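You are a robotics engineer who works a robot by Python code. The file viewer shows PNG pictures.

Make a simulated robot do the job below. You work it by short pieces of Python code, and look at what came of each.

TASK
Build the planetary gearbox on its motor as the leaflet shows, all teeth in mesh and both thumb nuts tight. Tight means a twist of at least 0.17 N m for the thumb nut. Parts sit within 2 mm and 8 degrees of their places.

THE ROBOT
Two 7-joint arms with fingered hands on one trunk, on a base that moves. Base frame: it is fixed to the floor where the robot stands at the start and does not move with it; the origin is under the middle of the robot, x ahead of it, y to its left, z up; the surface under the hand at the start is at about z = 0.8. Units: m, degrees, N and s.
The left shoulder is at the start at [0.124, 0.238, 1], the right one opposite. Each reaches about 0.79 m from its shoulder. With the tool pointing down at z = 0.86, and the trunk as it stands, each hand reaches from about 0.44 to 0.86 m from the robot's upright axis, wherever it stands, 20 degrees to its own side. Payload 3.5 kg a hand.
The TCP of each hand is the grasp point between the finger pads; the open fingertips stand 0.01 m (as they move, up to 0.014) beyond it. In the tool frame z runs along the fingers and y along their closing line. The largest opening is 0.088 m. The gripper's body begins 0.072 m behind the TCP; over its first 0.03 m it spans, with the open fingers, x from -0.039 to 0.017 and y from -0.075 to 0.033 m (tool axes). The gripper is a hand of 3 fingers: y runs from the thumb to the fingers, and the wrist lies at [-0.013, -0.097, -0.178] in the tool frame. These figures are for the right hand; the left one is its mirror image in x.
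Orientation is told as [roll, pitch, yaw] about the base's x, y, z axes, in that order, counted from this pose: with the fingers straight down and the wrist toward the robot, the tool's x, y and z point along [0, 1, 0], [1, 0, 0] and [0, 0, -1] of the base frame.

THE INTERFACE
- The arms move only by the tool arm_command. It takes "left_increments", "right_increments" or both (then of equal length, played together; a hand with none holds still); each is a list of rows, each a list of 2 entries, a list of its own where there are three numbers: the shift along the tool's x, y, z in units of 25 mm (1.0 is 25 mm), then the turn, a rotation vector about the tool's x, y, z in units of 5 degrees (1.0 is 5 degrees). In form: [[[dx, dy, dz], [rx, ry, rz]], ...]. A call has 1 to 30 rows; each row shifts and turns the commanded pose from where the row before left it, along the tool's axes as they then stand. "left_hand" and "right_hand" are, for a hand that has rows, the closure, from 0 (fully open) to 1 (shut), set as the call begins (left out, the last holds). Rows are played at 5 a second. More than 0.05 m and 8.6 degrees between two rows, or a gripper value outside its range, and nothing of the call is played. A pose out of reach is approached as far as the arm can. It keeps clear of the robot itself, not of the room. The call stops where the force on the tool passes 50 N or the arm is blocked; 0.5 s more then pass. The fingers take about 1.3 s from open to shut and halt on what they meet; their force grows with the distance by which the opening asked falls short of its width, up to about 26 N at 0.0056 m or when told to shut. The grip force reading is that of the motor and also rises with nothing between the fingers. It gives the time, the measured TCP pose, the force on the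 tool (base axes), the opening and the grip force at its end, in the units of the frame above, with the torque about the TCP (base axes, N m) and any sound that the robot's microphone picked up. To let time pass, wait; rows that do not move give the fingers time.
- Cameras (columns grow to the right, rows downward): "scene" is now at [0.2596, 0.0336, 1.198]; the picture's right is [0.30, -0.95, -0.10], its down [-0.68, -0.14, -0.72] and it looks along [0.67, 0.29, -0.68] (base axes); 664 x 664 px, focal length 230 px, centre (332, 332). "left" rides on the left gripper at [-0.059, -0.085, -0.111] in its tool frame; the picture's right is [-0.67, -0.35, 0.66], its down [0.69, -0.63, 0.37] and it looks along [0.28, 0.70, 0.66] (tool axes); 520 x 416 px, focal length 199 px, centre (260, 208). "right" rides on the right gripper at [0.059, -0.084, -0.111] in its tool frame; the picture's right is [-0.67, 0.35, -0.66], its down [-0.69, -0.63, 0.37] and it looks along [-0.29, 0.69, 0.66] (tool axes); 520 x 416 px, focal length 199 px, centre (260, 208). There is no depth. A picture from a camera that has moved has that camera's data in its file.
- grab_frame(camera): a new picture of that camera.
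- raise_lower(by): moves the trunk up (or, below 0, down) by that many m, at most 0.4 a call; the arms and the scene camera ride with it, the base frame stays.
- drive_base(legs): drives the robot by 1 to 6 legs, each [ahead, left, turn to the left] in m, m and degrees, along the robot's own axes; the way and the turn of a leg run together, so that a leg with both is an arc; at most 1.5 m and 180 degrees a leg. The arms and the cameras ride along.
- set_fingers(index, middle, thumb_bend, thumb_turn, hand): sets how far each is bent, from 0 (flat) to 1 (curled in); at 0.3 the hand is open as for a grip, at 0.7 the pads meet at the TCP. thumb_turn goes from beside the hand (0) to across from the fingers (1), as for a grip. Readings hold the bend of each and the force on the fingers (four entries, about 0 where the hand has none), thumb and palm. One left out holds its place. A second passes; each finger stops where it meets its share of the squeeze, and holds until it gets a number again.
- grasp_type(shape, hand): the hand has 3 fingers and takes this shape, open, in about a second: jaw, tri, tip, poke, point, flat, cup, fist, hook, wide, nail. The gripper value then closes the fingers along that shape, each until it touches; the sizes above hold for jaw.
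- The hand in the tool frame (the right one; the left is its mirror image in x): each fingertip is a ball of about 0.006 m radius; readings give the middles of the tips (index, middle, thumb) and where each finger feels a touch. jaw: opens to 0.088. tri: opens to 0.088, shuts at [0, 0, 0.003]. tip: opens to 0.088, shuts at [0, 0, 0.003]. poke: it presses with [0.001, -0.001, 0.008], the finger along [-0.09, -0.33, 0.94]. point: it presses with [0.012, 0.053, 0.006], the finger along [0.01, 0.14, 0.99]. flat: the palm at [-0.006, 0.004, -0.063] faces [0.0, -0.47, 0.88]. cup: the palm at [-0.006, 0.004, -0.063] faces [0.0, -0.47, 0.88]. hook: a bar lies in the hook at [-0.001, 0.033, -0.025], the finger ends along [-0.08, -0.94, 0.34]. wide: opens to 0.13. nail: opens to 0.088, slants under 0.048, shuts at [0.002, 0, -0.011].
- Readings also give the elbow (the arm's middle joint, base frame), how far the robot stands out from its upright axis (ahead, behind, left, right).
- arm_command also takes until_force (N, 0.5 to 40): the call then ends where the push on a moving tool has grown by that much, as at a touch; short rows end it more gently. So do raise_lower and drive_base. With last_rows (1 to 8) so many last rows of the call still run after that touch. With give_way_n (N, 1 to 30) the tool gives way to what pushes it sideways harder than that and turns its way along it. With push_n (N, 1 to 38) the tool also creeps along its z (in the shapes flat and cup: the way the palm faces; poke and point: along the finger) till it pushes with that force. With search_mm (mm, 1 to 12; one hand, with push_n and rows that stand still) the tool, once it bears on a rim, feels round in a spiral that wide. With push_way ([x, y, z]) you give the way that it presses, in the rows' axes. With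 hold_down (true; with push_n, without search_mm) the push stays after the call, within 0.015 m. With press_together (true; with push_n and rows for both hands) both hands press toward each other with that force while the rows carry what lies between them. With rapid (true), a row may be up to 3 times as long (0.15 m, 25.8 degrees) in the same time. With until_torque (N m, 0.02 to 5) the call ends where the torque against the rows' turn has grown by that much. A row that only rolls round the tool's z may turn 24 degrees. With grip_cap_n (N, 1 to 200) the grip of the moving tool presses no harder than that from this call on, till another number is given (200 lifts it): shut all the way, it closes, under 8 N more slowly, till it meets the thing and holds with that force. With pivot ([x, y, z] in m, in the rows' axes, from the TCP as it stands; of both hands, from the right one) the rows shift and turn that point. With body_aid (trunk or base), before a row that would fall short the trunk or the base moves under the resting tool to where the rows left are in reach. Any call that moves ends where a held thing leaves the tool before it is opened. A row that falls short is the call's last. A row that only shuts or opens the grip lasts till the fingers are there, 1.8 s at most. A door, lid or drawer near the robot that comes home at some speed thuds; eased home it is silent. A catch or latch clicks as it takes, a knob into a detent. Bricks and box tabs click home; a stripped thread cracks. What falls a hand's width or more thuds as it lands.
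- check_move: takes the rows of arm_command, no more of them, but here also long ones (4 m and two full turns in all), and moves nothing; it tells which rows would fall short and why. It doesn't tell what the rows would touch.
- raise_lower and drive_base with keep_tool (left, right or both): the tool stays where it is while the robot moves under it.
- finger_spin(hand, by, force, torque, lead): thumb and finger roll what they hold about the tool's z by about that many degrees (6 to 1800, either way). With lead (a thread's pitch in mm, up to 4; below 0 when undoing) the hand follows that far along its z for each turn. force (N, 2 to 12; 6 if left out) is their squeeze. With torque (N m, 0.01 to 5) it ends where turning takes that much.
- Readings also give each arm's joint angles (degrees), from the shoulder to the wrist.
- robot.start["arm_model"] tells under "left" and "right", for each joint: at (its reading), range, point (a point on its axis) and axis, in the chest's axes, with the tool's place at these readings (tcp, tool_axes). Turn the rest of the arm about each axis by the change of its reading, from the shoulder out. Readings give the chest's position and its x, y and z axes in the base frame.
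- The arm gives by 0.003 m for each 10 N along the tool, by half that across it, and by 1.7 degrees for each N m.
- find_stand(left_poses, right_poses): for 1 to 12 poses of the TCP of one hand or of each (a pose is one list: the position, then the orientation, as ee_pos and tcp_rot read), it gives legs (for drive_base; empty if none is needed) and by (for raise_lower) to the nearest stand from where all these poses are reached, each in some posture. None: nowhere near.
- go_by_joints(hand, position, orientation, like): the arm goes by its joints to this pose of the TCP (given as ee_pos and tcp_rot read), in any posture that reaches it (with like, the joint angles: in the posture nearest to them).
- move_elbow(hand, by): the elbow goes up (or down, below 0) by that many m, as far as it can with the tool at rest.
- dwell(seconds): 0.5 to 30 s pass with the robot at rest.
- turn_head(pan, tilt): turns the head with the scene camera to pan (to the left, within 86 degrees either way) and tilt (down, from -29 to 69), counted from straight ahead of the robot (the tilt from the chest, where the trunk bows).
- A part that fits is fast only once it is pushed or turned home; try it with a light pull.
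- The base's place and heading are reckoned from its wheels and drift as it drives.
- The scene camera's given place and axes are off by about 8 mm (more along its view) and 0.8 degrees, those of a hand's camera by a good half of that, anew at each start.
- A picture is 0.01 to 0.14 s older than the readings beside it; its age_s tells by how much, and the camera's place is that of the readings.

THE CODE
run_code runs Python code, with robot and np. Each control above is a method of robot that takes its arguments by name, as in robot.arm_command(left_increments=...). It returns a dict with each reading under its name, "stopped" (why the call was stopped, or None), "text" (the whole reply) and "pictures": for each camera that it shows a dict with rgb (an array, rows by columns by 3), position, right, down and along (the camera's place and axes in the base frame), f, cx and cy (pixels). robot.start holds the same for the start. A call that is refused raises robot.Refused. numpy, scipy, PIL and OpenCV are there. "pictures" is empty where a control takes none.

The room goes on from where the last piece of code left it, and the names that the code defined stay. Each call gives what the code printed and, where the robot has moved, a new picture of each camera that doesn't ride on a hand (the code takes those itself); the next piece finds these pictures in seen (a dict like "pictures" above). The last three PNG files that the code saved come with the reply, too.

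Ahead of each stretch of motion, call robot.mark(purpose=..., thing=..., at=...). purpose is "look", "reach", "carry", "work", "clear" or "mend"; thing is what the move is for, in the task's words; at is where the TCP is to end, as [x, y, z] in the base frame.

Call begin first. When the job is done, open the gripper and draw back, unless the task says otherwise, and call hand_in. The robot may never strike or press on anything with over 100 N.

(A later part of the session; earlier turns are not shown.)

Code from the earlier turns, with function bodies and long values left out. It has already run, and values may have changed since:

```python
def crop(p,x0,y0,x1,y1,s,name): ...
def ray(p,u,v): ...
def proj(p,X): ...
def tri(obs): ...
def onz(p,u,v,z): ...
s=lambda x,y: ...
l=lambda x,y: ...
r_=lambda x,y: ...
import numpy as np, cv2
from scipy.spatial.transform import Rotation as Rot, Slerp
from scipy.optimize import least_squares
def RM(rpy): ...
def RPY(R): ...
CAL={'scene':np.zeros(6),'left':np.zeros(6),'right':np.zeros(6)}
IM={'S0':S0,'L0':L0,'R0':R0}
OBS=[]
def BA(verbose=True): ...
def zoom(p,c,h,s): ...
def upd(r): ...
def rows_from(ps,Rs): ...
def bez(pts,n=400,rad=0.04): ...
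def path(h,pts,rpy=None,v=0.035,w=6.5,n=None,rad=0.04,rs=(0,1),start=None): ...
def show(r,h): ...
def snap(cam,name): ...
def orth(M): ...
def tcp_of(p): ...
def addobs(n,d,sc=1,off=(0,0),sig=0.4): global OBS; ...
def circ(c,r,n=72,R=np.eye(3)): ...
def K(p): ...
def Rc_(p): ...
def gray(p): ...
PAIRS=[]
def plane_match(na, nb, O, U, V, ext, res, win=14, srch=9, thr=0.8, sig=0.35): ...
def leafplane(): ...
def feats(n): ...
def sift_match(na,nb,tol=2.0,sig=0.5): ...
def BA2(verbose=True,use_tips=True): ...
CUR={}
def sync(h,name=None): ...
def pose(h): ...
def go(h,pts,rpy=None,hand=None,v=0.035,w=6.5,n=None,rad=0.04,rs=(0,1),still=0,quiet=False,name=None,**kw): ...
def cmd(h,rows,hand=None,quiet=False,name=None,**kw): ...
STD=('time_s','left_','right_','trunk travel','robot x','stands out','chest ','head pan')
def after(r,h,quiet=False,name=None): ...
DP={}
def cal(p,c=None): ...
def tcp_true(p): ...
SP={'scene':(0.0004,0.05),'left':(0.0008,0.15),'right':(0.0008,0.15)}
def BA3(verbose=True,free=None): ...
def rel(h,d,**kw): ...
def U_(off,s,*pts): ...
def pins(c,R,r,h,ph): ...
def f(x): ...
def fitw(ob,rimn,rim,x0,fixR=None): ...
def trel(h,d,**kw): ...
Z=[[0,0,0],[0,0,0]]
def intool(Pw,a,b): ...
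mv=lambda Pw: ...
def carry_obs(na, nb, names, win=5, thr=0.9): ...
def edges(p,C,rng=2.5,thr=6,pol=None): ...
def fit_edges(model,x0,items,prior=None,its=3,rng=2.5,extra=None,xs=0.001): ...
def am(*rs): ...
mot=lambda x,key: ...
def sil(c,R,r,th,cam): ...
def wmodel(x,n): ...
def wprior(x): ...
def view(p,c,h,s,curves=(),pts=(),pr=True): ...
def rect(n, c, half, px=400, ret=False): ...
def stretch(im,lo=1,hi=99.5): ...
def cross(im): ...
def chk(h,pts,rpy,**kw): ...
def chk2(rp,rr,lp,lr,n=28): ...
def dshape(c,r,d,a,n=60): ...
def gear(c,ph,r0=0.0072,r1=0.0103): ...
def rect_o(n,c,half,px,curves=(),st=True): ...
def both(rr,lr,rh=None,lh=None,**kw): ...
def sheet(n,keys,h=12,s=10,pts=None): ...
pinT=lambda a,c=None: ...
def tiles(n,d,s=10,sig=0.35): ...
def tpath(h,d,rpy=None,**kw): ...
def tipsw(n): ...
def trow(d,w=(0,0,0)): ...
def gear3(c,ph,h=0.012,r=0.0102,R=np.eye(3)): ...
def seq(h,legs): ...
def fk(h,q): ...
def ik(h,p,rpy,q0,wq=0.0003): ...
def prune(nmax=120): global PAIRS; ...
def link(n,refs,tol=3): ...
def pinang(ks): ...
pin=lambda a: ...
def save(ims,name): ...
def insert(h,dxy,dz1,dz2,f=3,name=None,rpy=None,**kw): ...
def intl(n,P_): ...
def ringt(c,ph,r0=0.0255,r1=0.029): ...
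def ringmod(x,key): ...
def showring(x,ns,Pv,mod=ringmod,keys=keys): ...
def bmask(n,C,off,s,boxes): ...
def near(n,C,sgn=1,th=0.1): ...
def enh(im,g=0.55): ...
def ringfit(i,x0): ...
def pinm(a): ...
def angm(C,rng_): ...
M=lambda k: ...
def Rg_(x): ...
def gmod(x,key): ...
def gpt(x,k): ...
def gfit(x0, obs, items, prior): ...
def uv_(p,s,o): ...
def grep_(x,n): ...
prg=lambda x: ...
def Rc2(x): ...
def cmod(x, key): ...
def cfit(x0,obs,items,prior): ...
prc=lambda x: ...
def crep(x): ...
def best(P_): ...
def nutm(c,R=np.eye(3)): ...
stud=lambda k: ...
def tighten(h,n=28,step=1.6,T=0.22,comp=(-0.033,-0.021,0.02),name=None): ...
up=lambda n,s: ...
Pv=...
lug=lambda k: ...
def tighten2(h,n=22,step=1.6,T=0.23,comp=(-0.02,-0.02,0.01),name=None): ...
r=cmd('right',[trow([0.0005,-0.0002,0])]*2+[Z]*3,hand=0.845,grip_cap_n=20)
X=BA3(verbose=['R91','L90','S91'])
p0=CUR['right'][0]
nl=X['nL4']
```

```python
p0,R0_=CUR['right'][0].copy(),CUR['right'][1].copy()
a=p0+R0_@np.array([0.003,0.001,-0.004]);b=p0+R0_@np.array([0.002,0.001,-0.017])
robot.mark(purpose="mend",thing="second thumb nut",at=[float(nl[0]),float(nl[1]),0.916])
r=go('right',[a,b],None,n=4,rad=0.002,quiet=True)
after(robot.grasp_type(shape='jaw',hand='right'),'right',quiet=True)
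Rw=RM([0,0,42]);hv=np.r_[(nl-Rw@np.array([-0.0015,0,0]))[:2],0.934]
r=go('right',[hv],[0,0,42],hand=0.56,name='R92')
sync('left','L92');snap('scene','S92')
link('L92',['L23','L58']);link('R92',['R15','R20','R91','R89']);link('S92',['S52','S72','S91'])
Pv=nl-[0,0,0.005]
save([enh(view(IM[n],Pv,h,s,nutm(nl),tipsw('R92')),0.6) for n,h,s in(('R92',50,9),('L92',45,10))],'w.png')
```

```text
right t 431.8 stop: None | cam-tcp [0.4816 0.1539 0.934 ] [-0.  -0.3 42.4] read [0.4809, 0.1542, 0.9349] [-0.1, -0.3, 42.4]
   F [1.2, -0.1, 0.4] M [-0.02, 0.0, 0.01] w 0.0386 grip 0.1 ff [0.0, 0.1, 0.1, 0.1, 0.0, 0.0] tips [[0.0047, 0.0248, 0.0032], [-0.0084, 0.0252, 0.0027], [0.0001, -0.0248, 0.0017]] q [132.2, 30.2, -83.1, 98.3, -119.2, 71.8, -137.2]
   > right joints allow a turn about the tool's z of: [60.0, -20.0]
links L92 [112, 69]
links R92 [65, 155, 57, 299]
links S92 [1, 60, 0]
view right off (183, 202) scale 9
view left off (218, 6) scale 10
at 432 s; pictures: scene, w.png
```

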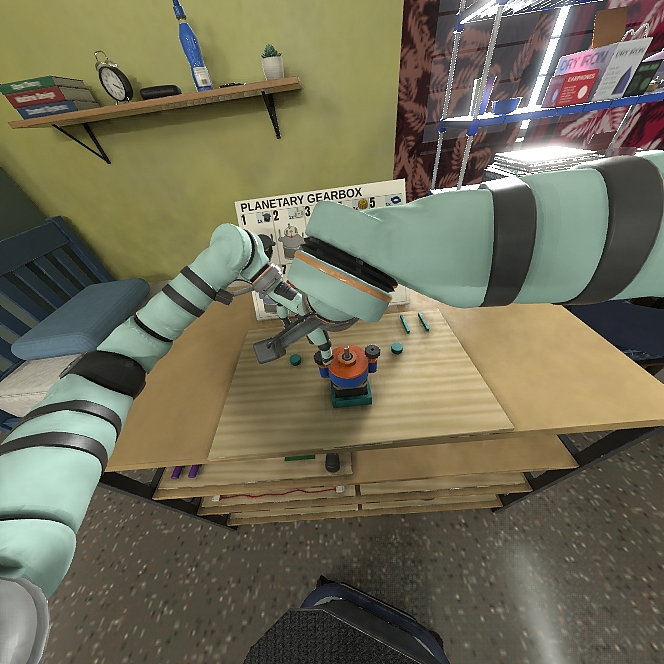

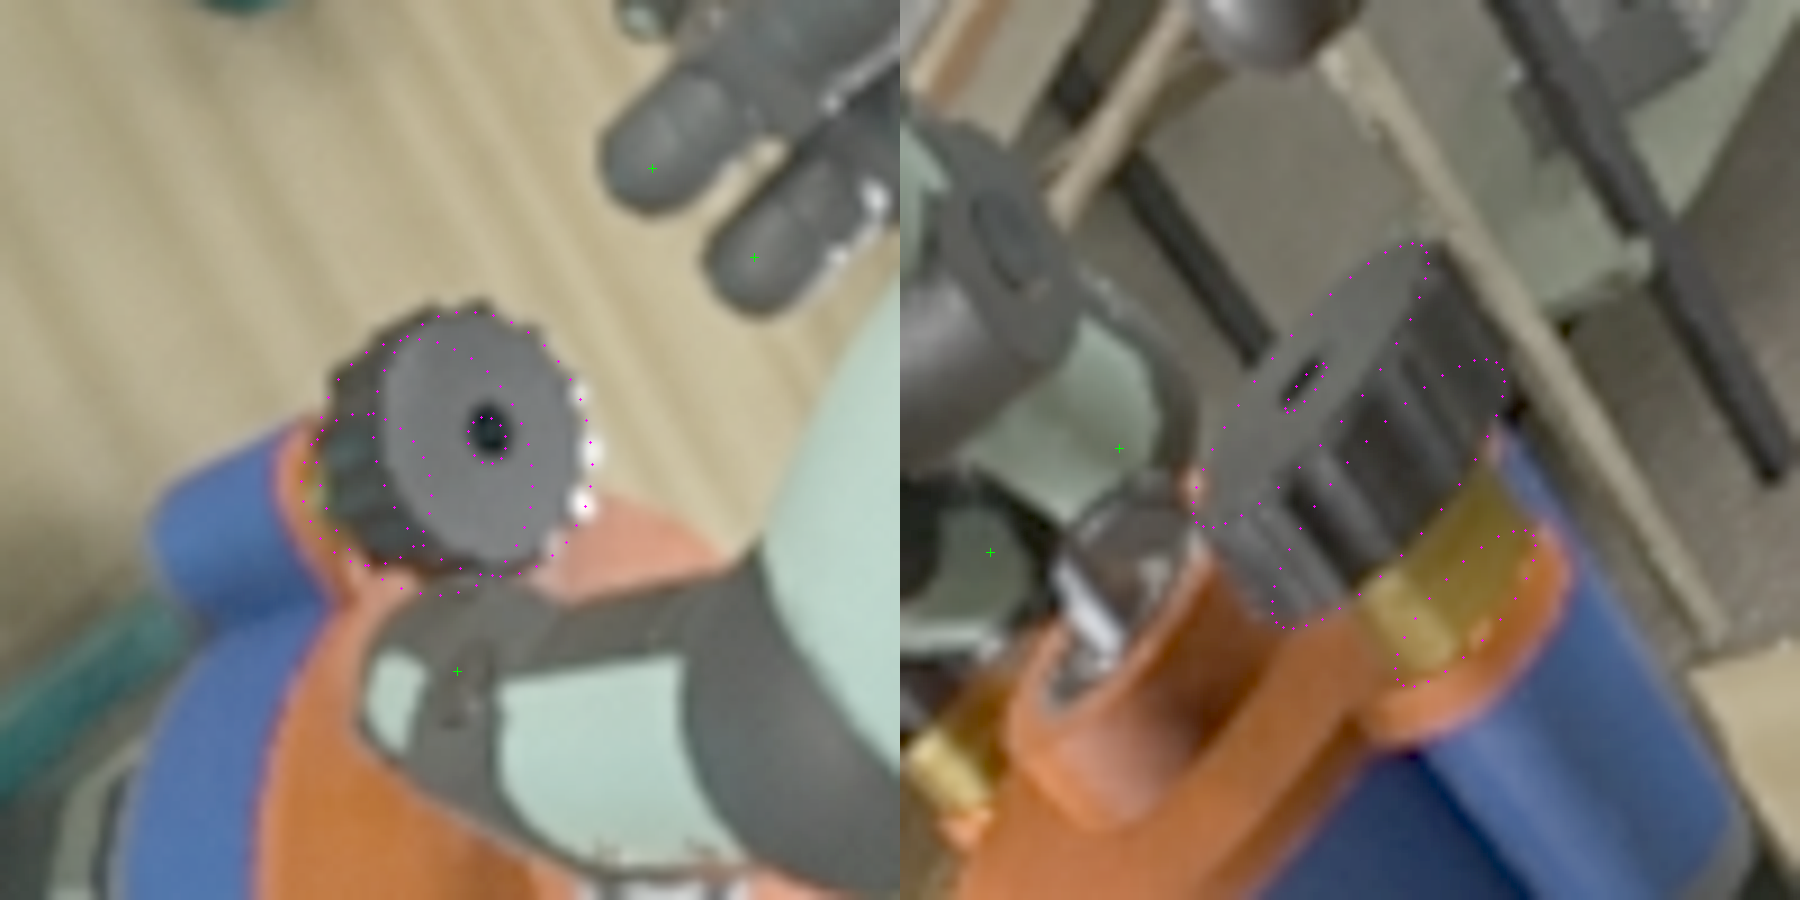

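```python
addobs('R92',{'nL5':(489,430)},9,(183,202),0.3);addobs('L92',{'nL5':(1304-900,383)},10,(218,6),0.4)
X=BA3(verbose=['R92','L92'])
e=intl('R92',X['nL5']);print(X['nL5'],np.round(e*1000,1))
d=np.array([e[0]+0.0016,e[1]-0.0002,e[2]+0.0022]);print(d)
if np.linalg.norm(d[:2])<0.005:
    r=trel('right',d,n=5,name='R93');sync('left','L93')
    link('L93',['L23','L58']);link('R93',['R20','R92','R89'])
    save([enh(view(IM[n],Pv,h,s,nutm(X['nL5']),tipsw('R93')),0.6) for n,h,s in(('R93',45,10),('L93',45,10))],'w.png')
```

```text
Python died in this piece (out of memory, or a crash in a library). The names are as they were before it; the robot is as its last call left it.
at 432 s; pictures: none, as the robot has not moved
```

```python
def BA4(free):
    names=sorted({o[1] for o in OBS if o[0] in free and sum(1 for q in OBS if q[1]==o[1])>1});idx={n:i for i,n in enumerate(names)}
    prs=[p for p in PAIRS if p[0] in free or p[2] in free]
    fr=list(free)+sorted(({o[0] for o in OBS if o[1] in idx}|{p[0] for p in prs}|{p[2] for p in prs})-set(free));fi={n:i for i,n in enumerate(fr)}
    F=[];T=[];UV=[];SG=[]
    for o in OBS:
        if o[1] in idx: F.append(fi[o[0]]);T.append(idx[o[1]]);UV.append(o[2]);SG.append(o[3])
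    nt=len(names)
    for a,ua,b,ub,sg in prs:
        F+=[fi[a],fi[b]];T+=[nt,nt];UV+=[ua,ub];SG+=[sg,sg];nt+=1
    F=np.array(F);T=np.array(T);UV=np.array(UV);SG=np.array(SG);k=len(free)
    Rg=np.array([orth(Rc_(IM[n])) for n in fr]);Pg=np.array([IM[n]['position'] for n in fr]);C0=np.array([CAL[IM[n]['cam']] for n in fr])
    D0=np.array([DP.get(id(IM[n]),np.zeros(6)) for n in fr])
    ff=np.array([IM[n]['f'] for n in fr]);cc=np.array([[IM[n]['cx'],IM[n]['cy']] for n in fr])
    sp=np.array([[SP[IM[n]['cam']][0]]*3+[np.radians(SP[IM[n]['cam']][1])]*3 for n in free])
    dc=np.c_[(UV-cc[F])/ff[F,None],np.ones(len(F))];dc/=np.linalg.norm(dc,axis=1)[:,None]
    def f(x,full=False):
        D=D0.copy();D[:k]=x.reshape(-1,6);c=C0+D
        R=Rg@Rot.from_rotvec(c[:,3:]).as_matrix();Pp=Pg+np.einsum('nij,nj->ni',Rg,c[:,:3])
        d=np.einsum('nij,nj->ni',R[F],dc);M0=np.eye(3)-d[:,:,None]*d[:,None,:];w=1/SG**2;MP=np.einsum('nij,nj->ni',M0,Pp[F]);M9=M0.reshape(-1,9)
        for it in range(2):
            A=np.stack([np.bincount(T,M9[:,j]*w,nt) for j in range(9)],1).reshape(-1,3,3);b=np.stack([np.bincount(T,MP[:,j]*w,nt) for j in range(3)],1)
            Y=np.linalg.solve(A+1e-9*np.eye(3),b[...,None])[...,0];w=1/(SG**2*((Y[T]-Pp[F])**2).sum(1))
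        e=np.einsum('nji,nj->ni',R[F],Y[T]-Pp[F]);res=(cc[F]+ff[F,None]*e[:,:2]/e[:,2:]-UV)
        if full: return Y,res
        rr=(res/SG[:,None]).ravel();rr=rr/(1+(rr/2)**2)**0.25
        return np.r_[rr,(D[:k]/sp).ravel()]
    so=least_squares(f,D0[:k].ravel(),x_scale=.001,max_nfev=20)
    for i,n in enumerate(free): DP[id(IM[n])]=so.x[6*i:6*i+6]
    Y,res=f(so.x,True)
    for i,n in enumerate(free):
        D=DP[id(IM[n])];print(' ',n,np.round(Rg[i]@D[:3]*1000,1),np.round(np.degrees(Rg[i]@D[3:]),2),(tcp_true(IM[n])[0] if IM[n]['cam']!='scene' else ''))
    X.update({n:Y[i] for n,i in idx.items()})
addobs('R92',{'nL5':(489,430)},9,(183,202),0.3);addobs('L92',{'nL5':(1304-900,383)},10,(218,6),0.4)
BA4(['R92','L92','S92'])
e=intl('R92',X['nL5']);print(X['nL5'],np.round(e*1000,1))
d=np.array([e[0]+0.0016,e[1]-0.0002,e[2]+0.0022]);print(d)
```

```text
R92 [0.3 0.1 0.1] [-0.03  0.06 -0.34] [0.4818 0.1534 0.934 ]
  L92 [ 0.4 -0.5  0.1] [ 0.16 -0.09 -0.03] [0.5818 0.2463 0.8564]
  S92 [-0.2  0.   0.2] [-0.04  0.04 -0.04] 
[0.4815 0.1548 0.9187] [ 1.3  0.6 15.3]
[0.0029 0.0004 0.0175]
at 432 s; pictures: none, as the robot has not moved
```

```python
import inspect
print(CUR['right'])
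robot.mark(purpose='reach',thing='thumb nut',at=[0.483,0.1555,0.9165])
r=trel('right',[0.0029,0.0004,0.0175],n=5,name='R93')
```

```text
(array([0.4816, 0.1539, 0.934 ]), array([[-0.674 ,  0.7387,  0.0047],
       [ 0.7387,  0.674 ,  0.0031],
       [-0.0008,  0.0056, -1.    ]]))
right t 433.2 stop: None | cam-tcp [0.4799 0.1584 0.9158] [ 0.1 -0.1 42.1] read [0.48, 0.157, 0.9165] [0.2, -0.2, 42.2]
   F [-0.2, -0.6, -0.5] M [0.0, -0.01, -0.02] w 0.0388 grip 0.0 ff [0.0, 0.1, 0.1, 0.0, 0.1, 0.1] tips [[0.0047, 0.0248, 0.0032], [-0.0084, 0.0252, 0.0027], [0.0001, -0.0248, 0.0017]] q [131.0, 29.0, -84.2, 99.0, -121.3, 70.9, -134.7]
   > right joints allow a turn about the tool's z of: [50.0, -20.0]
at 433 s; pictures: scene
```

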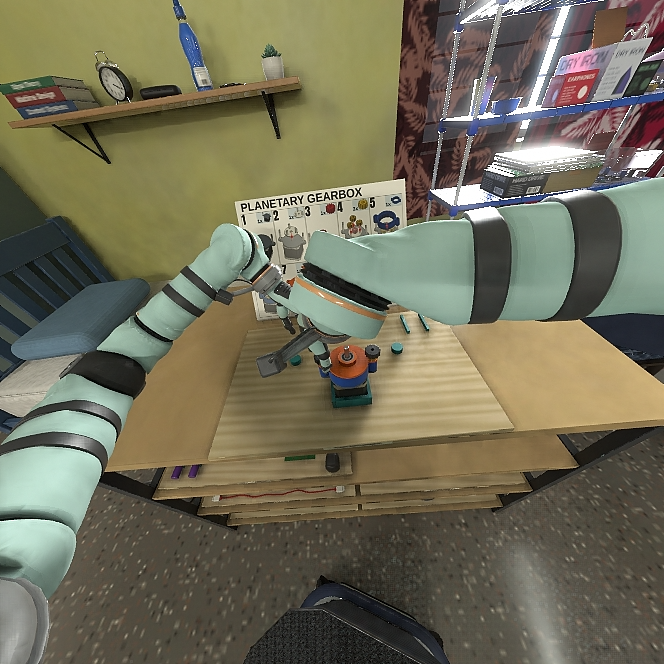

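```python
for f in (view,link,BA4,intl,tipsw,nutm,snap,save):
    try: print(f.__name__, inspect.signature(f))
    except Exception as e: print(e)
snap('left','L93')
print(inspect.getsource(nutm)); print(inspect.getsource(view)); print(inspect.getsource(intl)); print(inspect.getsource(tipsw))
try:
    link('R93',['R92','R89']); link('L93',['L23','L58','L92'])
    BA4(['R93','L93'])
except Exception as e: print('err',e)
print(intl('R93',X['nL5']), tipsw('R93'))
```

```text
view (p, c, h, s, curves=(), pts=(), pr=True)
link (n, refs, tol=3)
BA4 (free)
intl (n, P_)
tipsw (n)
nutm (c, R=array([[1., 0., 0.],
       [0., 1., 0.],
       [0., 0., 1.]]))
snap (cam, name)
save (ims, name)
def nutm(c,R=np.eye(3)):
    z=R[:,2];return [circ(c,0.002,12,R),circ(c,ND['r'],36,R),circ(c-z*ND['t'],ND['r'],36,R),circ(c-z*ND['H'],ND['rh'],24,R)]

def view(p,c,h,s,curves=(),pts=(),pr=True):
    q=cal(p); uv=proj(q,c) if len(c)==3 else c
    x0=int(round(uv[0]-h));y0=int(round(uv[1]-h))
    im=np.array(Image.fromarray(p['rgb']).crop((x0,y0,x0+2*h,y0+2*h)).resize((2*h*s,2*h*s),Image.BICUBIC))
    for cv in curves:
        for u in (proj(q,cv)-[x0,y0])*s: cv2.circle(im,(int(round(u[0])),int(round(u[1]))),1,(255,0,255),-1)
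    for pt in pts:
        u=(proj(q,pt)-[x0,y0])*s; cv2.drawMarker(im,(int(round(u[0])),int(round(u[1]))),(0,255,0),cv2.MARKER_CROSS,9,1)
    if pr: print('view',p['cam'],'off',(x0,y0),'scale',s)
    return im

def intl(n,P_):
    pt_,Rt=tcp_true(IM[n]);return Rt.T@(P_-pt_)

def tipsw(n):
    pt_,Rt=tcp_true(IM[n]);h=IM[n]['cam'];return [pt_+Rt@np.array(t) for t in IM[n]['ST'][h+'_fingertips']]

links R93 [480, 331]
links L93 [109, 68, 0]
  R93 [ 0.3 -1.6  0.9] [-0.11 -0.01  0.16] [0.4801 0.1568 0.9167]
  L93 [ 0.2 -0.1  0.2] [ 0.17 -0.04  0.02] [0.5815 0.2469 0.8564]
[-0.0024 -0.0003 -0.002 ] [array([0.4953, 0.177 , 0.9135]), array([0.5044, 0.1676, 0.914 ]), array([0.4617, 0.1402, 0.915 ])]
at 433 s; pictures: none, as the robot has not moved
```

```python
a=view(IM['R93'],X['nL5'],50,6,curves=nutm(X['nL5']))
b=view(IM['L93'],X['nL5'],50,6,curves=nutm(X['nL5']))
save([enh(a,0.7),enh(b,0.7)],'w.png')
```

```text
view right off (204, 198) scale 6
view left off (208, -5) scale 6
at 433 s; pictures: w.png
```

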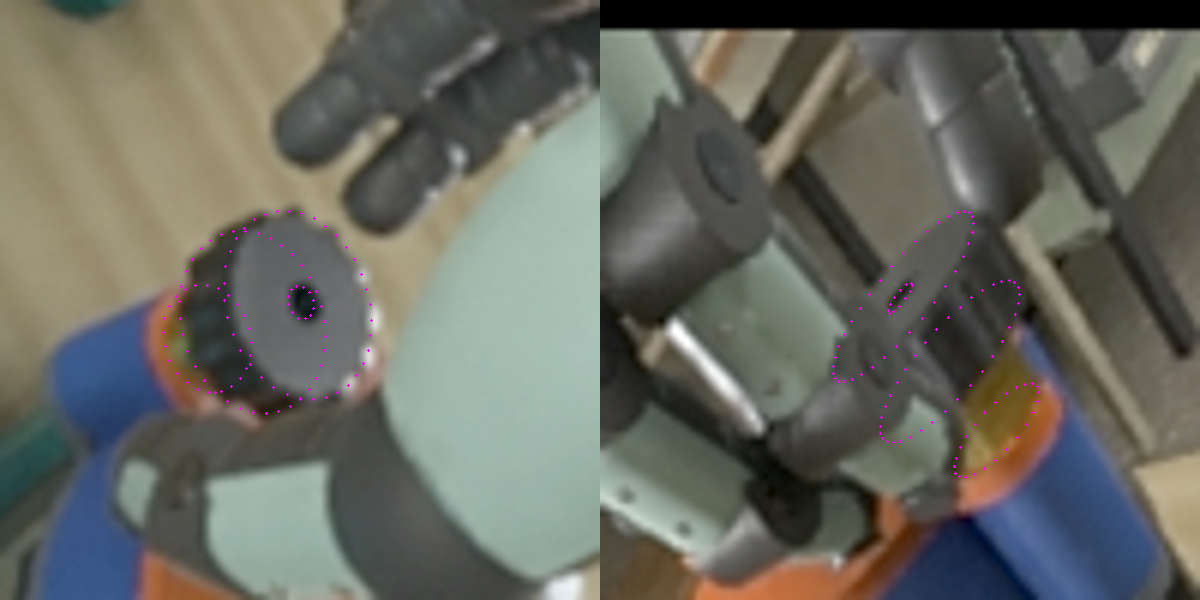

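```python
robot.mark(purpose='work',thing='thumb nut',at=[0.480,0.157,0.9165])
r=cmd('right',[Z]*6,hand=0.845,grip_cap_n=20,name='R94')
print(r['text'])
snap('left','L94')
a=view(IM['R94'],X['nL5'],50,6)
b=view(IM['L94'],X['nL5'],50,6)
save([enh(a,0.7),enh(b,0.7)],'w.png')
```

```text
right t 435.1 stop: None | cam-tcp [0.4791 0.1566 0.9165] [ 0.  -0.2 42.3] read [0.4795, 0.1566, 0.9165] [0.1, -0.2, 42.3]
   F [-2.3, -0.5, 1.6] M [-0.01, -0.03, 0.03] w 0.0194 grip 20.3 ff [8.1, 5.7, 0.0, 0.0, 16.3, 0.0] tips [[0.0065, 0.0128, 0.0017], [-0.009, 0.0169, 0.0029], [0.0008, -0.0152, 0.0019]] q [130.9, 29.1, -84.2, 99.0, -121.4, 70.8, -134.7]
   > left_mean force: [0.03, -0.12, 0.12]
   > right_mean force: [-1.74, -0.36, 0.53]
   > right_touch: [[0.0044, 0.0106, 0.0011], [-0.0068, 0.0137, 0.003], [0.0001, -0.0109, 0.0019]]
   > right joints allow a turn about the tool's z of: [50.0, -20.0]
time_s: 435.1
left_ee_pos: [0.5815, 0.2468, 0.8579]
left_tcp_rot: [0.1, -0.2, -90.2]
left_ft_force: [0.2, -0.9, 0.1]
left_mean force: [0.03, -0.12, 0.12]
left_moment: [0.01, -0.01, -0.04]
left_width: 0.0312
left_finger_force: 0.0
left_shape: tip
left_bend: [0.54, 0.93, 0.56, 1.0]
left_finger forces: [0.0, 0.0, 0.0, 0.0, 0.1, 0.0]
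left_fingertips: [[-0.0004, 0.022, 0.0043], [0.007, -0.0036, -0.0388], [-0.0004, -0.0242, 0.0039]]
left_joint angles: [71.2, 62.8, -27.4, 84.0, 141.7, -110.4, -20.1]
left_elbow: [0.3364, 0.4459, 0.9452]
right_ee_pos: [0.4795, 0.1566, 0.9165]
right_tcp_rot: [0.1, -0.2, 42.3]
right_ft_force: [-2.3, -0.5, 1.6]
right_mean force: [-1.74, -0.36, 0.53]
right_moment: [-0.01, -0.03, 0.03]
right_width: 0.0194
right_finger_force: 20.3
right_shape: jaw
right_bend: [0.64, 0.62, 0.61, 1.0]
right_finger forces: [8.1, 5.7, 0.0, 0.0, 16.3, 0.0]
right_fingertips: [[0.0065, 0.0128, 0.0017], [-0.009, 0.0169, 0.0029], [0.0008, -0.0152, 0.0019]]
right_touch: [[0.0044, 0.0106, 0.0011], [-0.0068, 0.0137, 0.003], [0.0001, -0.0109, 0.0019]]
right_joint angles: [130.9, 29.1, -84.2, 99.0, -121.4, 70.8, -134.7]
right_elbow: [0.4101, -0.2063, 1.1383]
right joints allow a turn about the tool's z of: [50.0, -20.0]
trunk travel left (down, up): [-0.098, 0.356]
robot x, y, heading: [-0.0007, -0.0005, 0.2]
stands out: [0.649, 0.241, 0.523, 0.294]
chest position: [0.0738, 0.0009, 1.0063]
chest axes: [[0.9436, -0.0004, -0.3311], [0.0, 1.0, -0.0013], [0.3311, 0.0012, 0.9436]]
head pan, tilt: [18.7, 25.1]
view right off (205, 198) scale 6
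view left off (208, -4) scale 6
at 435 s; pictures: scene, w.png
```

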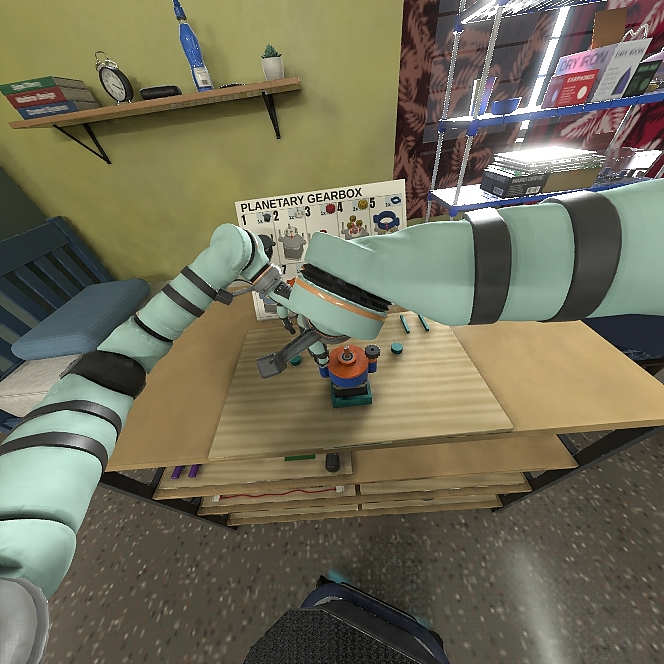

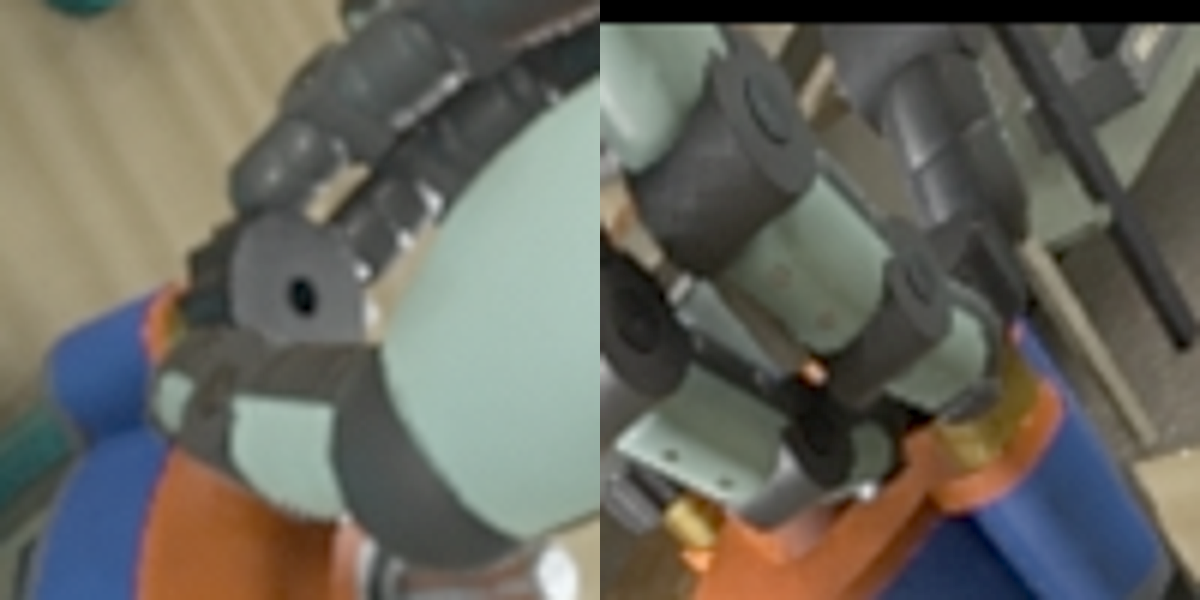

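```python
def stroke(h,n=25,step=1.6,T=0.22,comp=(-0.02,-0.02,0.01),c=(-0.002,0,0),**kw):
    R_=CUR[h][1].copy();rows=[];c=np.array(c,float)
    Rz=Rot.from_euler('z',step,degrees=True).as_matrix()
    for i in range(n):
        rows.append(trow(R_.T@(np.array(comp)*step/1000)+(c-Rz@c),[0,0,step]));R_=R_@Rz
    r1=robot.arm_command(**{h+'_increments':rows},until_torque=T,**kw)
    return r1
def show(r1,h='right'):
    print('t',r1['time_s'],'stop:',r1['stopped'],r1[h+'_ee_pos'],r1[h+'_tcp_rot'],'F',r1[h+'_ft_force'],'M',r1[h+'_moment'],'w',r1[h+'_width'],r1[h+'_finger forces'],r1[h+'_fingertips'],r1.get(h+'_touch'))
    print([l for l in r1['text'].split('\n') if not l.startswith(STD) and not l.startswith(('left_','right_'))])
try:
    r1=stroke('right',n=25,T=0.22,until_force=5)
except robot.Refused as e:
    print('refused',e)
    r1=stroke('right',n=25,T=0.22)
show(r1)
after(r1,'right',quiet=True,name='R95')
snap('left','L95')
a=view(IM['R95'],X['nL5'],50,6)
b=view(IM['L95'],X['nL5'],50,6)
save([enh(a,0.7),enh(b,0.7)],'w.png')
```

```text
t 437.9 stop: stopped in row 11 (right hand): the force on the tool changed by as much as was asked; the commanded pose now lies on the row's line, as far along as the tool got [0.4779, 0.1586, 0.9176] [0.1, 0.0, 27.2] F [-2.6, 1.6, 0.3] M [-0.02, -0.01, 0.08] w 0.0187 [7.9, 7.0, 0.0, 0.1, 14.3, 0.0] [[0.0059, 0.0118, 0.0025], [-0.0089, 0.017, 0.0028], [-0.0007, -0.014, 0.0022]] [[0.0034, 0.01, 0.0019], [-0.0078, 0.0132, 0.0026], [-0.0005, -0.0098, 0.0022]]
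["right joints allow a turn about the tool's z of: [40.0, -40.0]", "stopped in row 11 (right hand): the force on the tool changed by as much as was asked; the commanded pose now lies on the row's line, as far along as the tool got"]
view right off (207, 198) scale 6
view left off (208, -4) scale 6
at 438 s; pictures: scene, w.png
```

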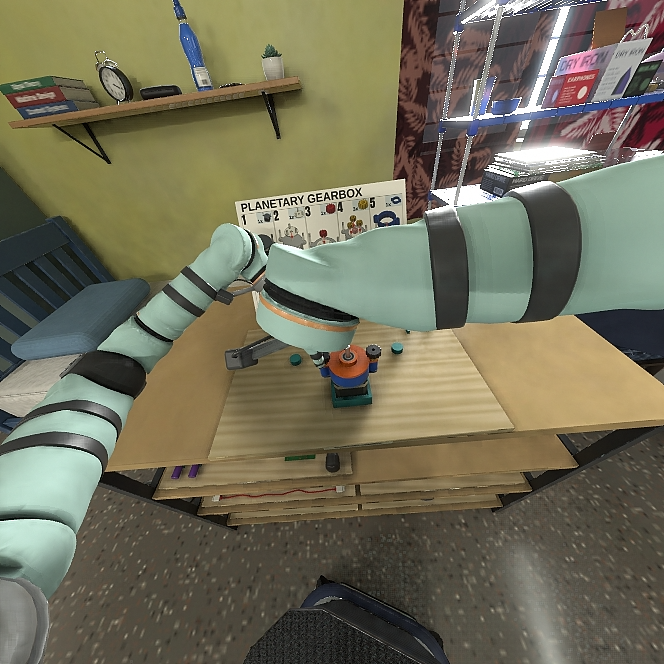

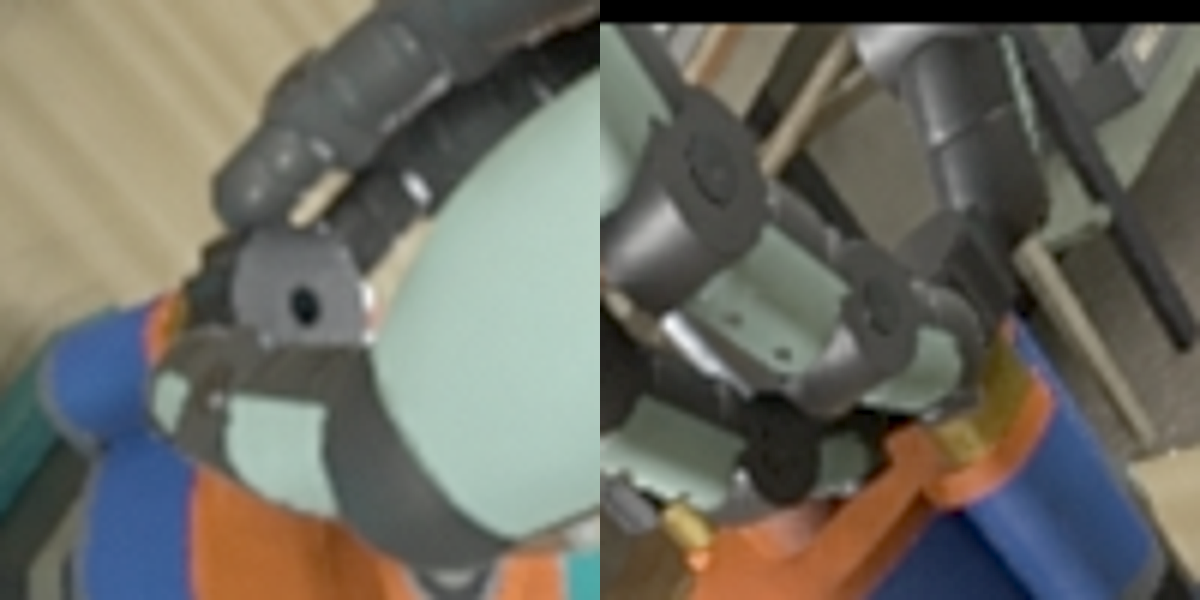

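```python
def hole(n,P,rad=5):
    p=IM[n];q=cal(p);uv=proj(q,P);g=p['rgb'].astype(float).mean(2)
    x0,y0=int(uv[0]),int(uv[1])
    sub=cv2.GaussianBlur(g,(0,0),1.0)[y0-rad:y0+rad+1,x0-rad:x0+rad+1]
    j,i=np.unravel_index(sub.argmin(),sub.shape);x0+=i-rad;y0+=j-rad
    s=g[y0-4:y0+5,x0-4:x0+5];w=np.clip(np.median(s)*0.8-s,0,None)
    yy,xx=np.mgrid[-4:5,-4:5]
    return np.array([x0+0.5+(w*xx).sum()/w.sum(),y0+0.5+(w*yy).sum()/w.sum()]),uv
for n,rf in (('R94',['R93','R92']),('R95',['R94','R93','R89'])):
    link(n,rf)
BA4(['R94','R95'])
for n in ('R93','R94','R95'):
    uv,u0=hole(n,X['nL5']);q=cal(IM[n])
    d=np.array(q['right'])*(uv[0]-q['cx'])/q['f']+np.array(q['down'])*(uv[1]-q['cy'])/q['f']+np.array(q['along'])
    P=np.array(q['position'])+d*(0.9187-q['position'][2])/d[2]
    print(n,uv,u0,P,intl(n,P)*1000)
ims=[enh(view(IM[n],np.array([258,45]),22,9,pr=False),0.55) for n in ('L93','L94','L95')]
save(ims,'w.png')
```

```text
links R94 [0, 438]
links R95 [313, 314, 573]
  R94 [ 0.  -0.5 -0.7] [ 0.06 -0.03  0.11] [0.4791 0.1564 0.9159]
  R95 [ 0.6 -0.1 -0.6] [ 0.09 -0.02  0.04] [0.4786 0.1584 0.9167]
R93 [254.8343 248.46  ] [254.1134 248.3336] [0.4821 0.1546 0.9187] [-2.9996  0.0032 -2.0112]
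R94 [255.4673 247.5236] [255.6967 247.3207] [0.4812 0.1547 0.9187] [-2.6941  0.3787 -2.842 ]
R95 [257.8418 249.2211] [256.7022 248.7957] [0.4823 0.1541 0.9187] [-5.5203  1.3519 -1.9828]
at 438 s; pictures: w.png
```

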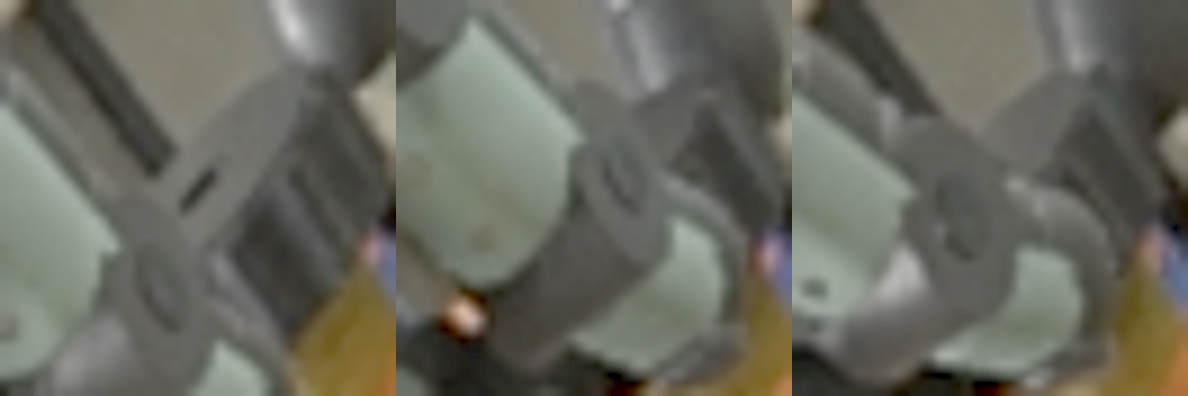

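```python
def tipcirc(n):
    q=cal(IM[n]);out=[]
    for t in tipsw(n):
        d=t-q['position'];d/=np.linalg.norm(d);u=np.cross(d,[0,0,1]);u/=np.linalg.norm(u);v=np.cross(d,u)
        a=np.linspace(0,2*np.pi,24,endpoint=False)
        out.append(t+0.006*(np.outer(np.cos(a),u)+np.outer(np.sin(a),v)))
    return out
ims=[enh(view(IM[n],np.array([255,248]),40,7,curves=tipcirc(n),pr=False),0.6) for n in ('R93','R95')]
save(ims,'w.png')
print(CAL)
```

```text
{'scene': array([ 0.0027, -0.0022,  0.004 ,  0.0032, -0.0139, -0.007 ]), 'left': array([-0.0015, -0.0005, -0.001 ,  0.0084,  0.0074, -0.0046]), 'right': array([ 0.0042,  0.0005,  0.0042,  0.0029, -0.005 ,  0.0072])}
at 438 s; pictures: w.png
```

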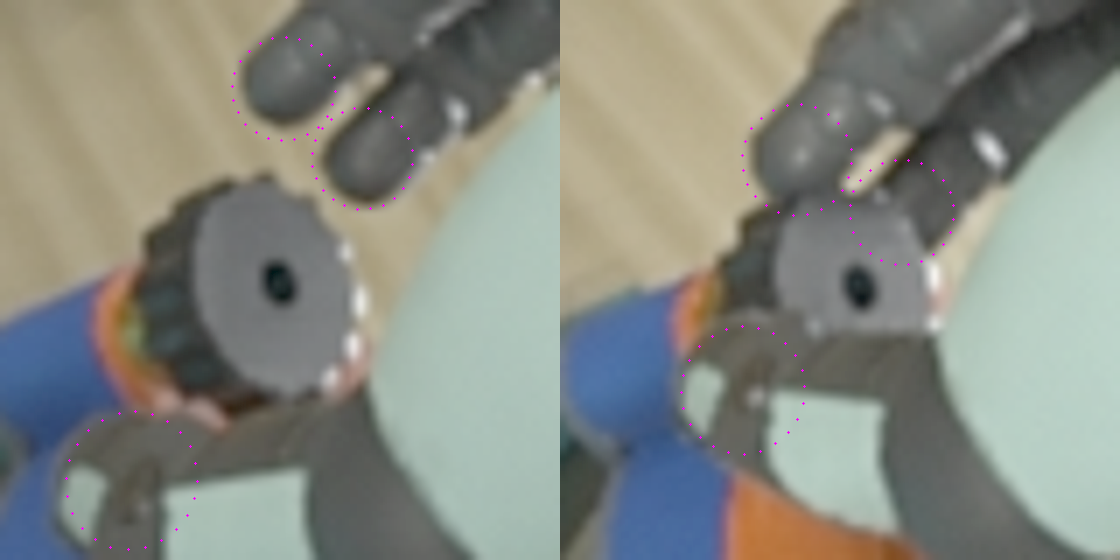

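```python
robot.mark(purpose='reach',thing='thumb nut',at=[0.4817,0.1540,0.9163])
R_=CUR['right'][1]
rows=[Z,Z]
d=np.array([-0.0057,0.0009,0.0004]);n=3;stp=1.3
Rc=np.eye(3)
for i in range(n):
    rows.append(trow(Rc.T@d/n,[0,0,stp]));Rc=Rc@Rot.from_euler('z',stp,degrees=True).as_matrix()
r=cmd('right',rows,hand=0.62,name='R96')
link('R96',['R95','R93','R89']);BA4(['R96'])
def nutpos(n,P,z=0.9187):
    uv,u0=hole(n,P);q=cal(IM[n])
    d=np.array(q['right'])*(uv[0]-q['cx'])/q['f']+np.array(q['down'])*(uv[1]-q['cy'])/q['f']+np.array(q['along'])
    P=np.array(q['position'])+d*(z-q['position'][2])/d[2]
    print(n,uv,u0,P,'tool mm',intl(n,P)*1000);return P
Pn=nutpos('R96',X['nL5'])
snap('left','L96')
save([enh(view(IM['R96'],Pn,40,7,curves=tipcirc('R96')+nutm(Pn),pr=False),0.6),enh(view(IM['L96'],Pn,40,7,pr=False),0.6)],'w.png')
```

```text
right t 440.2 stop: None | cam-tcp [0.4826 0.1534 0.9168] [ 0.  -0.2 23.3] read [0.4834, 0.1536, 0.9169] [-0.1, -0.1, 23.4]
   F [-0.1, 0.5, -0.6] M [-0.02, -0.01, -0.01] w 0.0333 grip 0.1 ff [0.0, 0.0, 0.0, 0.0, 0.0, 0.0] tips [[0.0063, 0.0229, 0.0038], [-0.0085, 0.022, 0.003], [0.0003, -0.0242, 0.0023]] q [135.9, 25.5, -87.6, 97.8, -125.8, 81.5, -118.2]
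   > right joints allow a turn about the tool's z of: [40.0, -40.0]
links R96 [650, 246, 479]
  R96 [ 0.3  0.4 -0.4] [-0.04 -0.04 -0.03] [0.4829 0.1537 0.9165]
R96 [250.3854 243.8233] [250.1886 245.3374] [0.4823 0.1556 0.9187] tool mm [ 1.9886  0.2097 -2.2328]
at 440 s; pictures: scene, w.png
```

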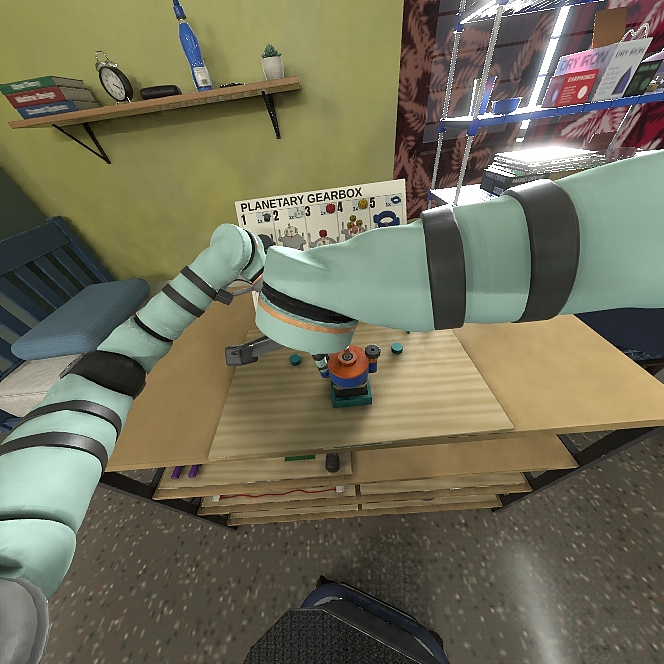

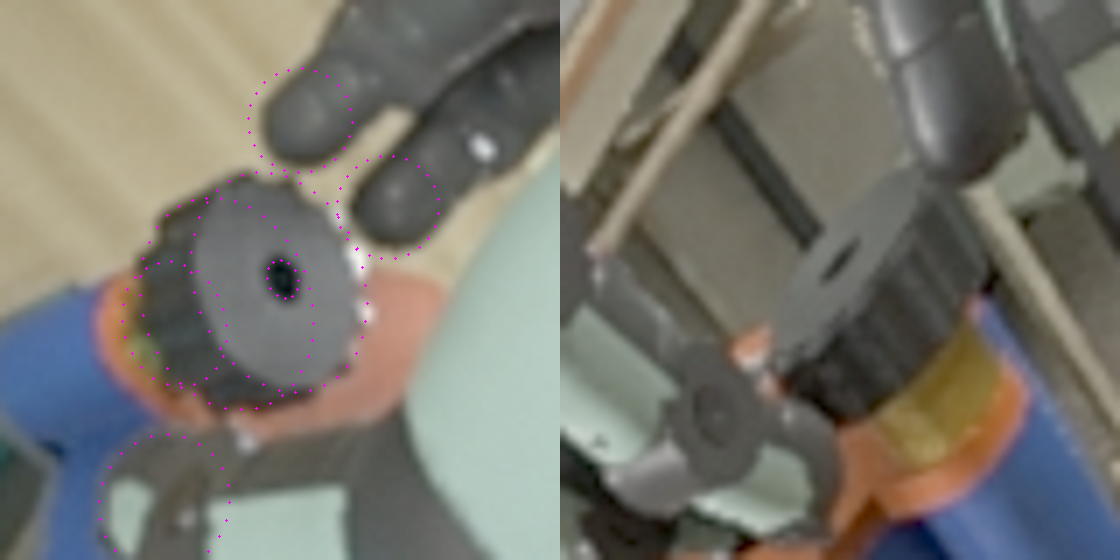

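```python
robot.mark(purpose='work',thing='thumb nut',at=[0.4824,0.1549,0.9165])
r=cmd('right',[trow([0.0013,0,0],[0,0,0])]+[Z]*5,hand=0.845,grip_cap_n=20,name='R97')
link('R97',['R96','R95']);BA4(['R97'])
Pn=nutpos('R97',Pn)
save([enh(view(IM['R97'],Pn,40,7,curves=tipcirc('R97'),pr=False),0.6)],'w.png')
```

```text
right t 441.9 stop: None | cam-tcp [0.4816 0.1552 0.9157] [-0.  -0.2 23.3] read [0.4806, 0.1562, 0.9184] [-0.1, -0.1, 23.4]
   F [-0.3, 1.8, 1.0] M [-0.01, -0.04, 0.04] w 0.0172 grip 15.3 ff [11.1, 4.4, 0.0, 0.0, 13.7, 0.1] tips [[0.0042, 0.0153, 0.0045], [-0.0088, 0.0133, 0.0034], [-0.0008, -0.0158, 0.0016]] q [136.0, 25.3, -87.6, 97.7, -125.8, 81.5, -118.1]
   > left_mean force: [0.3, -0.22, 0.02]
   > right_mean force: [0.26, 0.55, 0.21]
   > right_touch: [[0.0042, 0.0131, 0.0045], [-0.0062, 0.0108, 0.0027], [0.0003, -0.0113, 0.0018]]
   > right joints allow a turn about the tool's z of: [40.0, -40.0]
links R97 [6, 681]
  R97 [ 0.1 -0.4  0.9] [-0.03 -0.05  0.1 ] [0.4818 0.1549 0.9166]
R97 [251.9412 245.1567] [252.0426 244.5895] [0.482  0.1553 0.9187] tool mm [ 0.3052  0.3916 -2.0591]
at 442 s; pictures: scene, w.png
```

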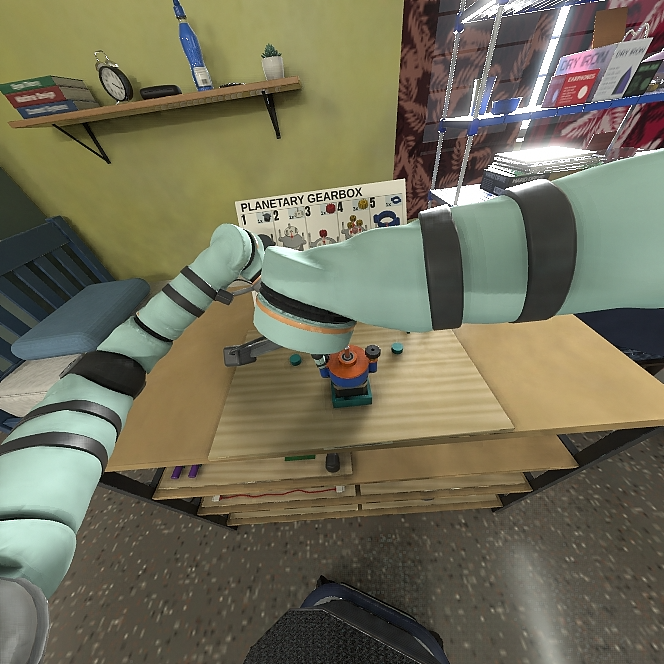

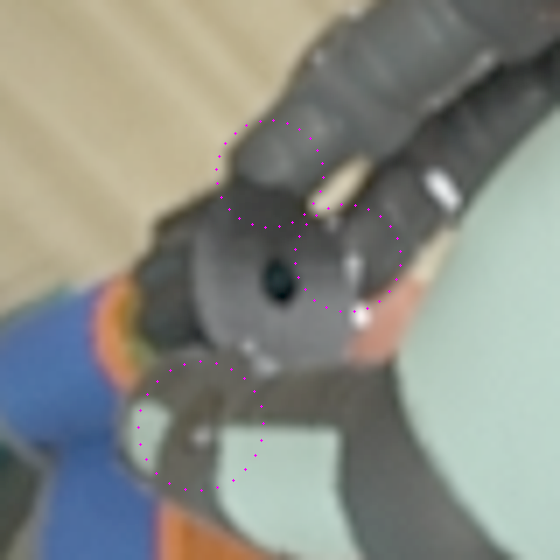

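```python
def stroke(h,n=22,step=1.6,T=0.21,comp=(-0.01,-0.02,0.01),c=(0,0,0),pre=0,hand=None,**kw):
    R_=CUR[h][1].copy();rows=[Z]*pre;c=np.array(c,float)
    Rz=Rot.from_euler('z',step,degrees=True).as_matrix()
    for i in range(n):
        rows.append(trow(R_.T@(np.array(comp)*step/1000)+(c-Rz@c),[0,0,step]));R_=R_@Rz
    a={h+'_increments':rows}
    if hand is not None:a[h+'_hand']=hand
    return robot.arm_command(**a,until_torque=T,**kw)
r1=stroke('right',n=22,T=0.21,pre=1,hand=0.885,grip_cap_n=20,until_force=6)
show(r1)
after(r1,'right',quiet=True,name='R98')
snap('left','L98')
link('R98',['R97','R96']);BA4(['R98'])
Pn=nutpos('R98',Pn)
save([enh(view(IM['R98'],Pn,40,7,curves=tipcirc('R98'),pr=False),0.6),enh(view(IM['L98'],Pn,40,7,pr=False),0.6)],'w.png')
```

```text
t 447.6 stop: stopped in row 19 (right hand): the torque grew by the amount asked; the commanded pose is now the measured one [0.4818, 0.1542, 0.9175] [0.1, 0.0, -1.2] F [0.7, 3.4, -0.2] M [0.02, 0.0, 0.2] w 0.0156 [17.4, 5.0, 0.0, 0.0, 17.9, 0.1] [[0.0033, 0.0145, 0.0039], [-0.0088, 0.0133, 0.0034], [0.0012, -0.0162, 0.0018]] [[0.0027, 0.0115, 0.0031], [-0.0084, 0.0101, 0.003], [0.0008, -0.0119, 0.0016]]
["right joints allow a turn about the tool's z of: [10.0, -70.0]", 'stopped in row 19 (right hand): the torque grew by the amount asked; the commanded pose is now the measured one']
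links R98 [183, 195]
  R98 [-0.1  0.2 -0.5] [ 0.    0.   -0.02] [0.4823 0.1542 0.9172]
R98 [252.2685 247.3351] [250.301 245.471] [0.4819 0.1532 0.9187] tool mm [-1.0069 -0.3685 -1.4505]
at 448 s; pictures: scene, w.png
```

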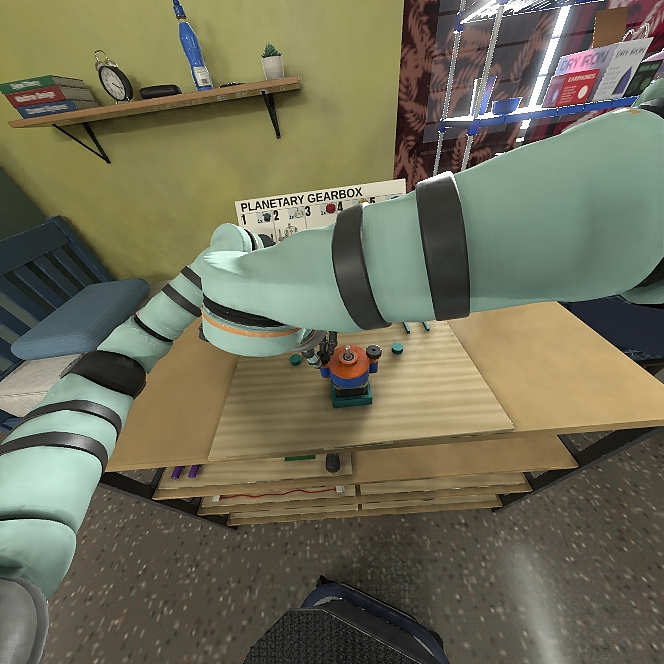

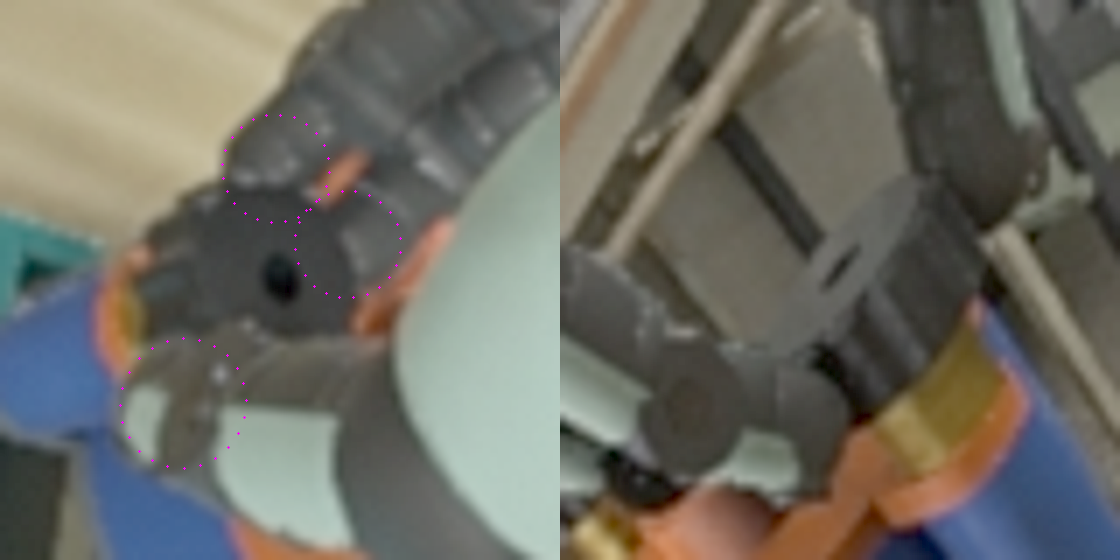

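```python
r1=stroke('right',n=7,step=1.1,T=0.07,comp=(0,0,0),c=(-0.001,0,0),until_force=5)
show(r1)
after(r1,'right',quiet=True,name='R99')
snap('left','L99')
Pn=nutpos('R99',Pn)
save([enh(view(IM['R99'],Pn,40,7,curves=tipcirc('R99'),pr=False),0.6),enh(view(IM['L99'],Pn,40,7,pr=False),0.6)],'w.png')
print([ (n,IM[n]['ST']['right_moment']) for n in ('R96','R97','R98','L98','R99','L99')])
```

```text
t 449.4 stop: None [0.4823, 0.1555, 0.9179] [-0.2, -0.3, -9.0] F [-1.1, 3.9, -0.1] M [0.0, 0.01, 0.21] w 0.0156 [17.9, 4.7, 0.1, 0.0, 19.6, 0.0] [[0.0033, 0.0145, 0.0039], [-0.0101, 0.0132, 0.003], [-0.0007, -0.0164, 0.0023]] [[0.0032, 0.0113, 0.0026], [-0.0072, 0.0112, 0.0028], [-0.0002, -0.0131, 0.0013]]
["right joints allow a turn about the tool's z of: [10.0, -70.0]"]
R99 [253.1136 247.9413] [252.8235 248.6232] [0.4825 0.1532 0.9187] tool mm [-1.9546 -0.0966 -1.225 ]
[('R96', [-0.02, -0.01, -0.01]), ('R97', [-0.01, -0.04, 0.04]), ('R98', [0.02, 0.0, 0.2]), ('L98', [0.02, 0.0, 0.2]), ('R99', [0.0, 0.01, 0.21]), ('L99', [0.0, 0.01, 0.21])]
at 449 s; pictures: scene, w.png
```

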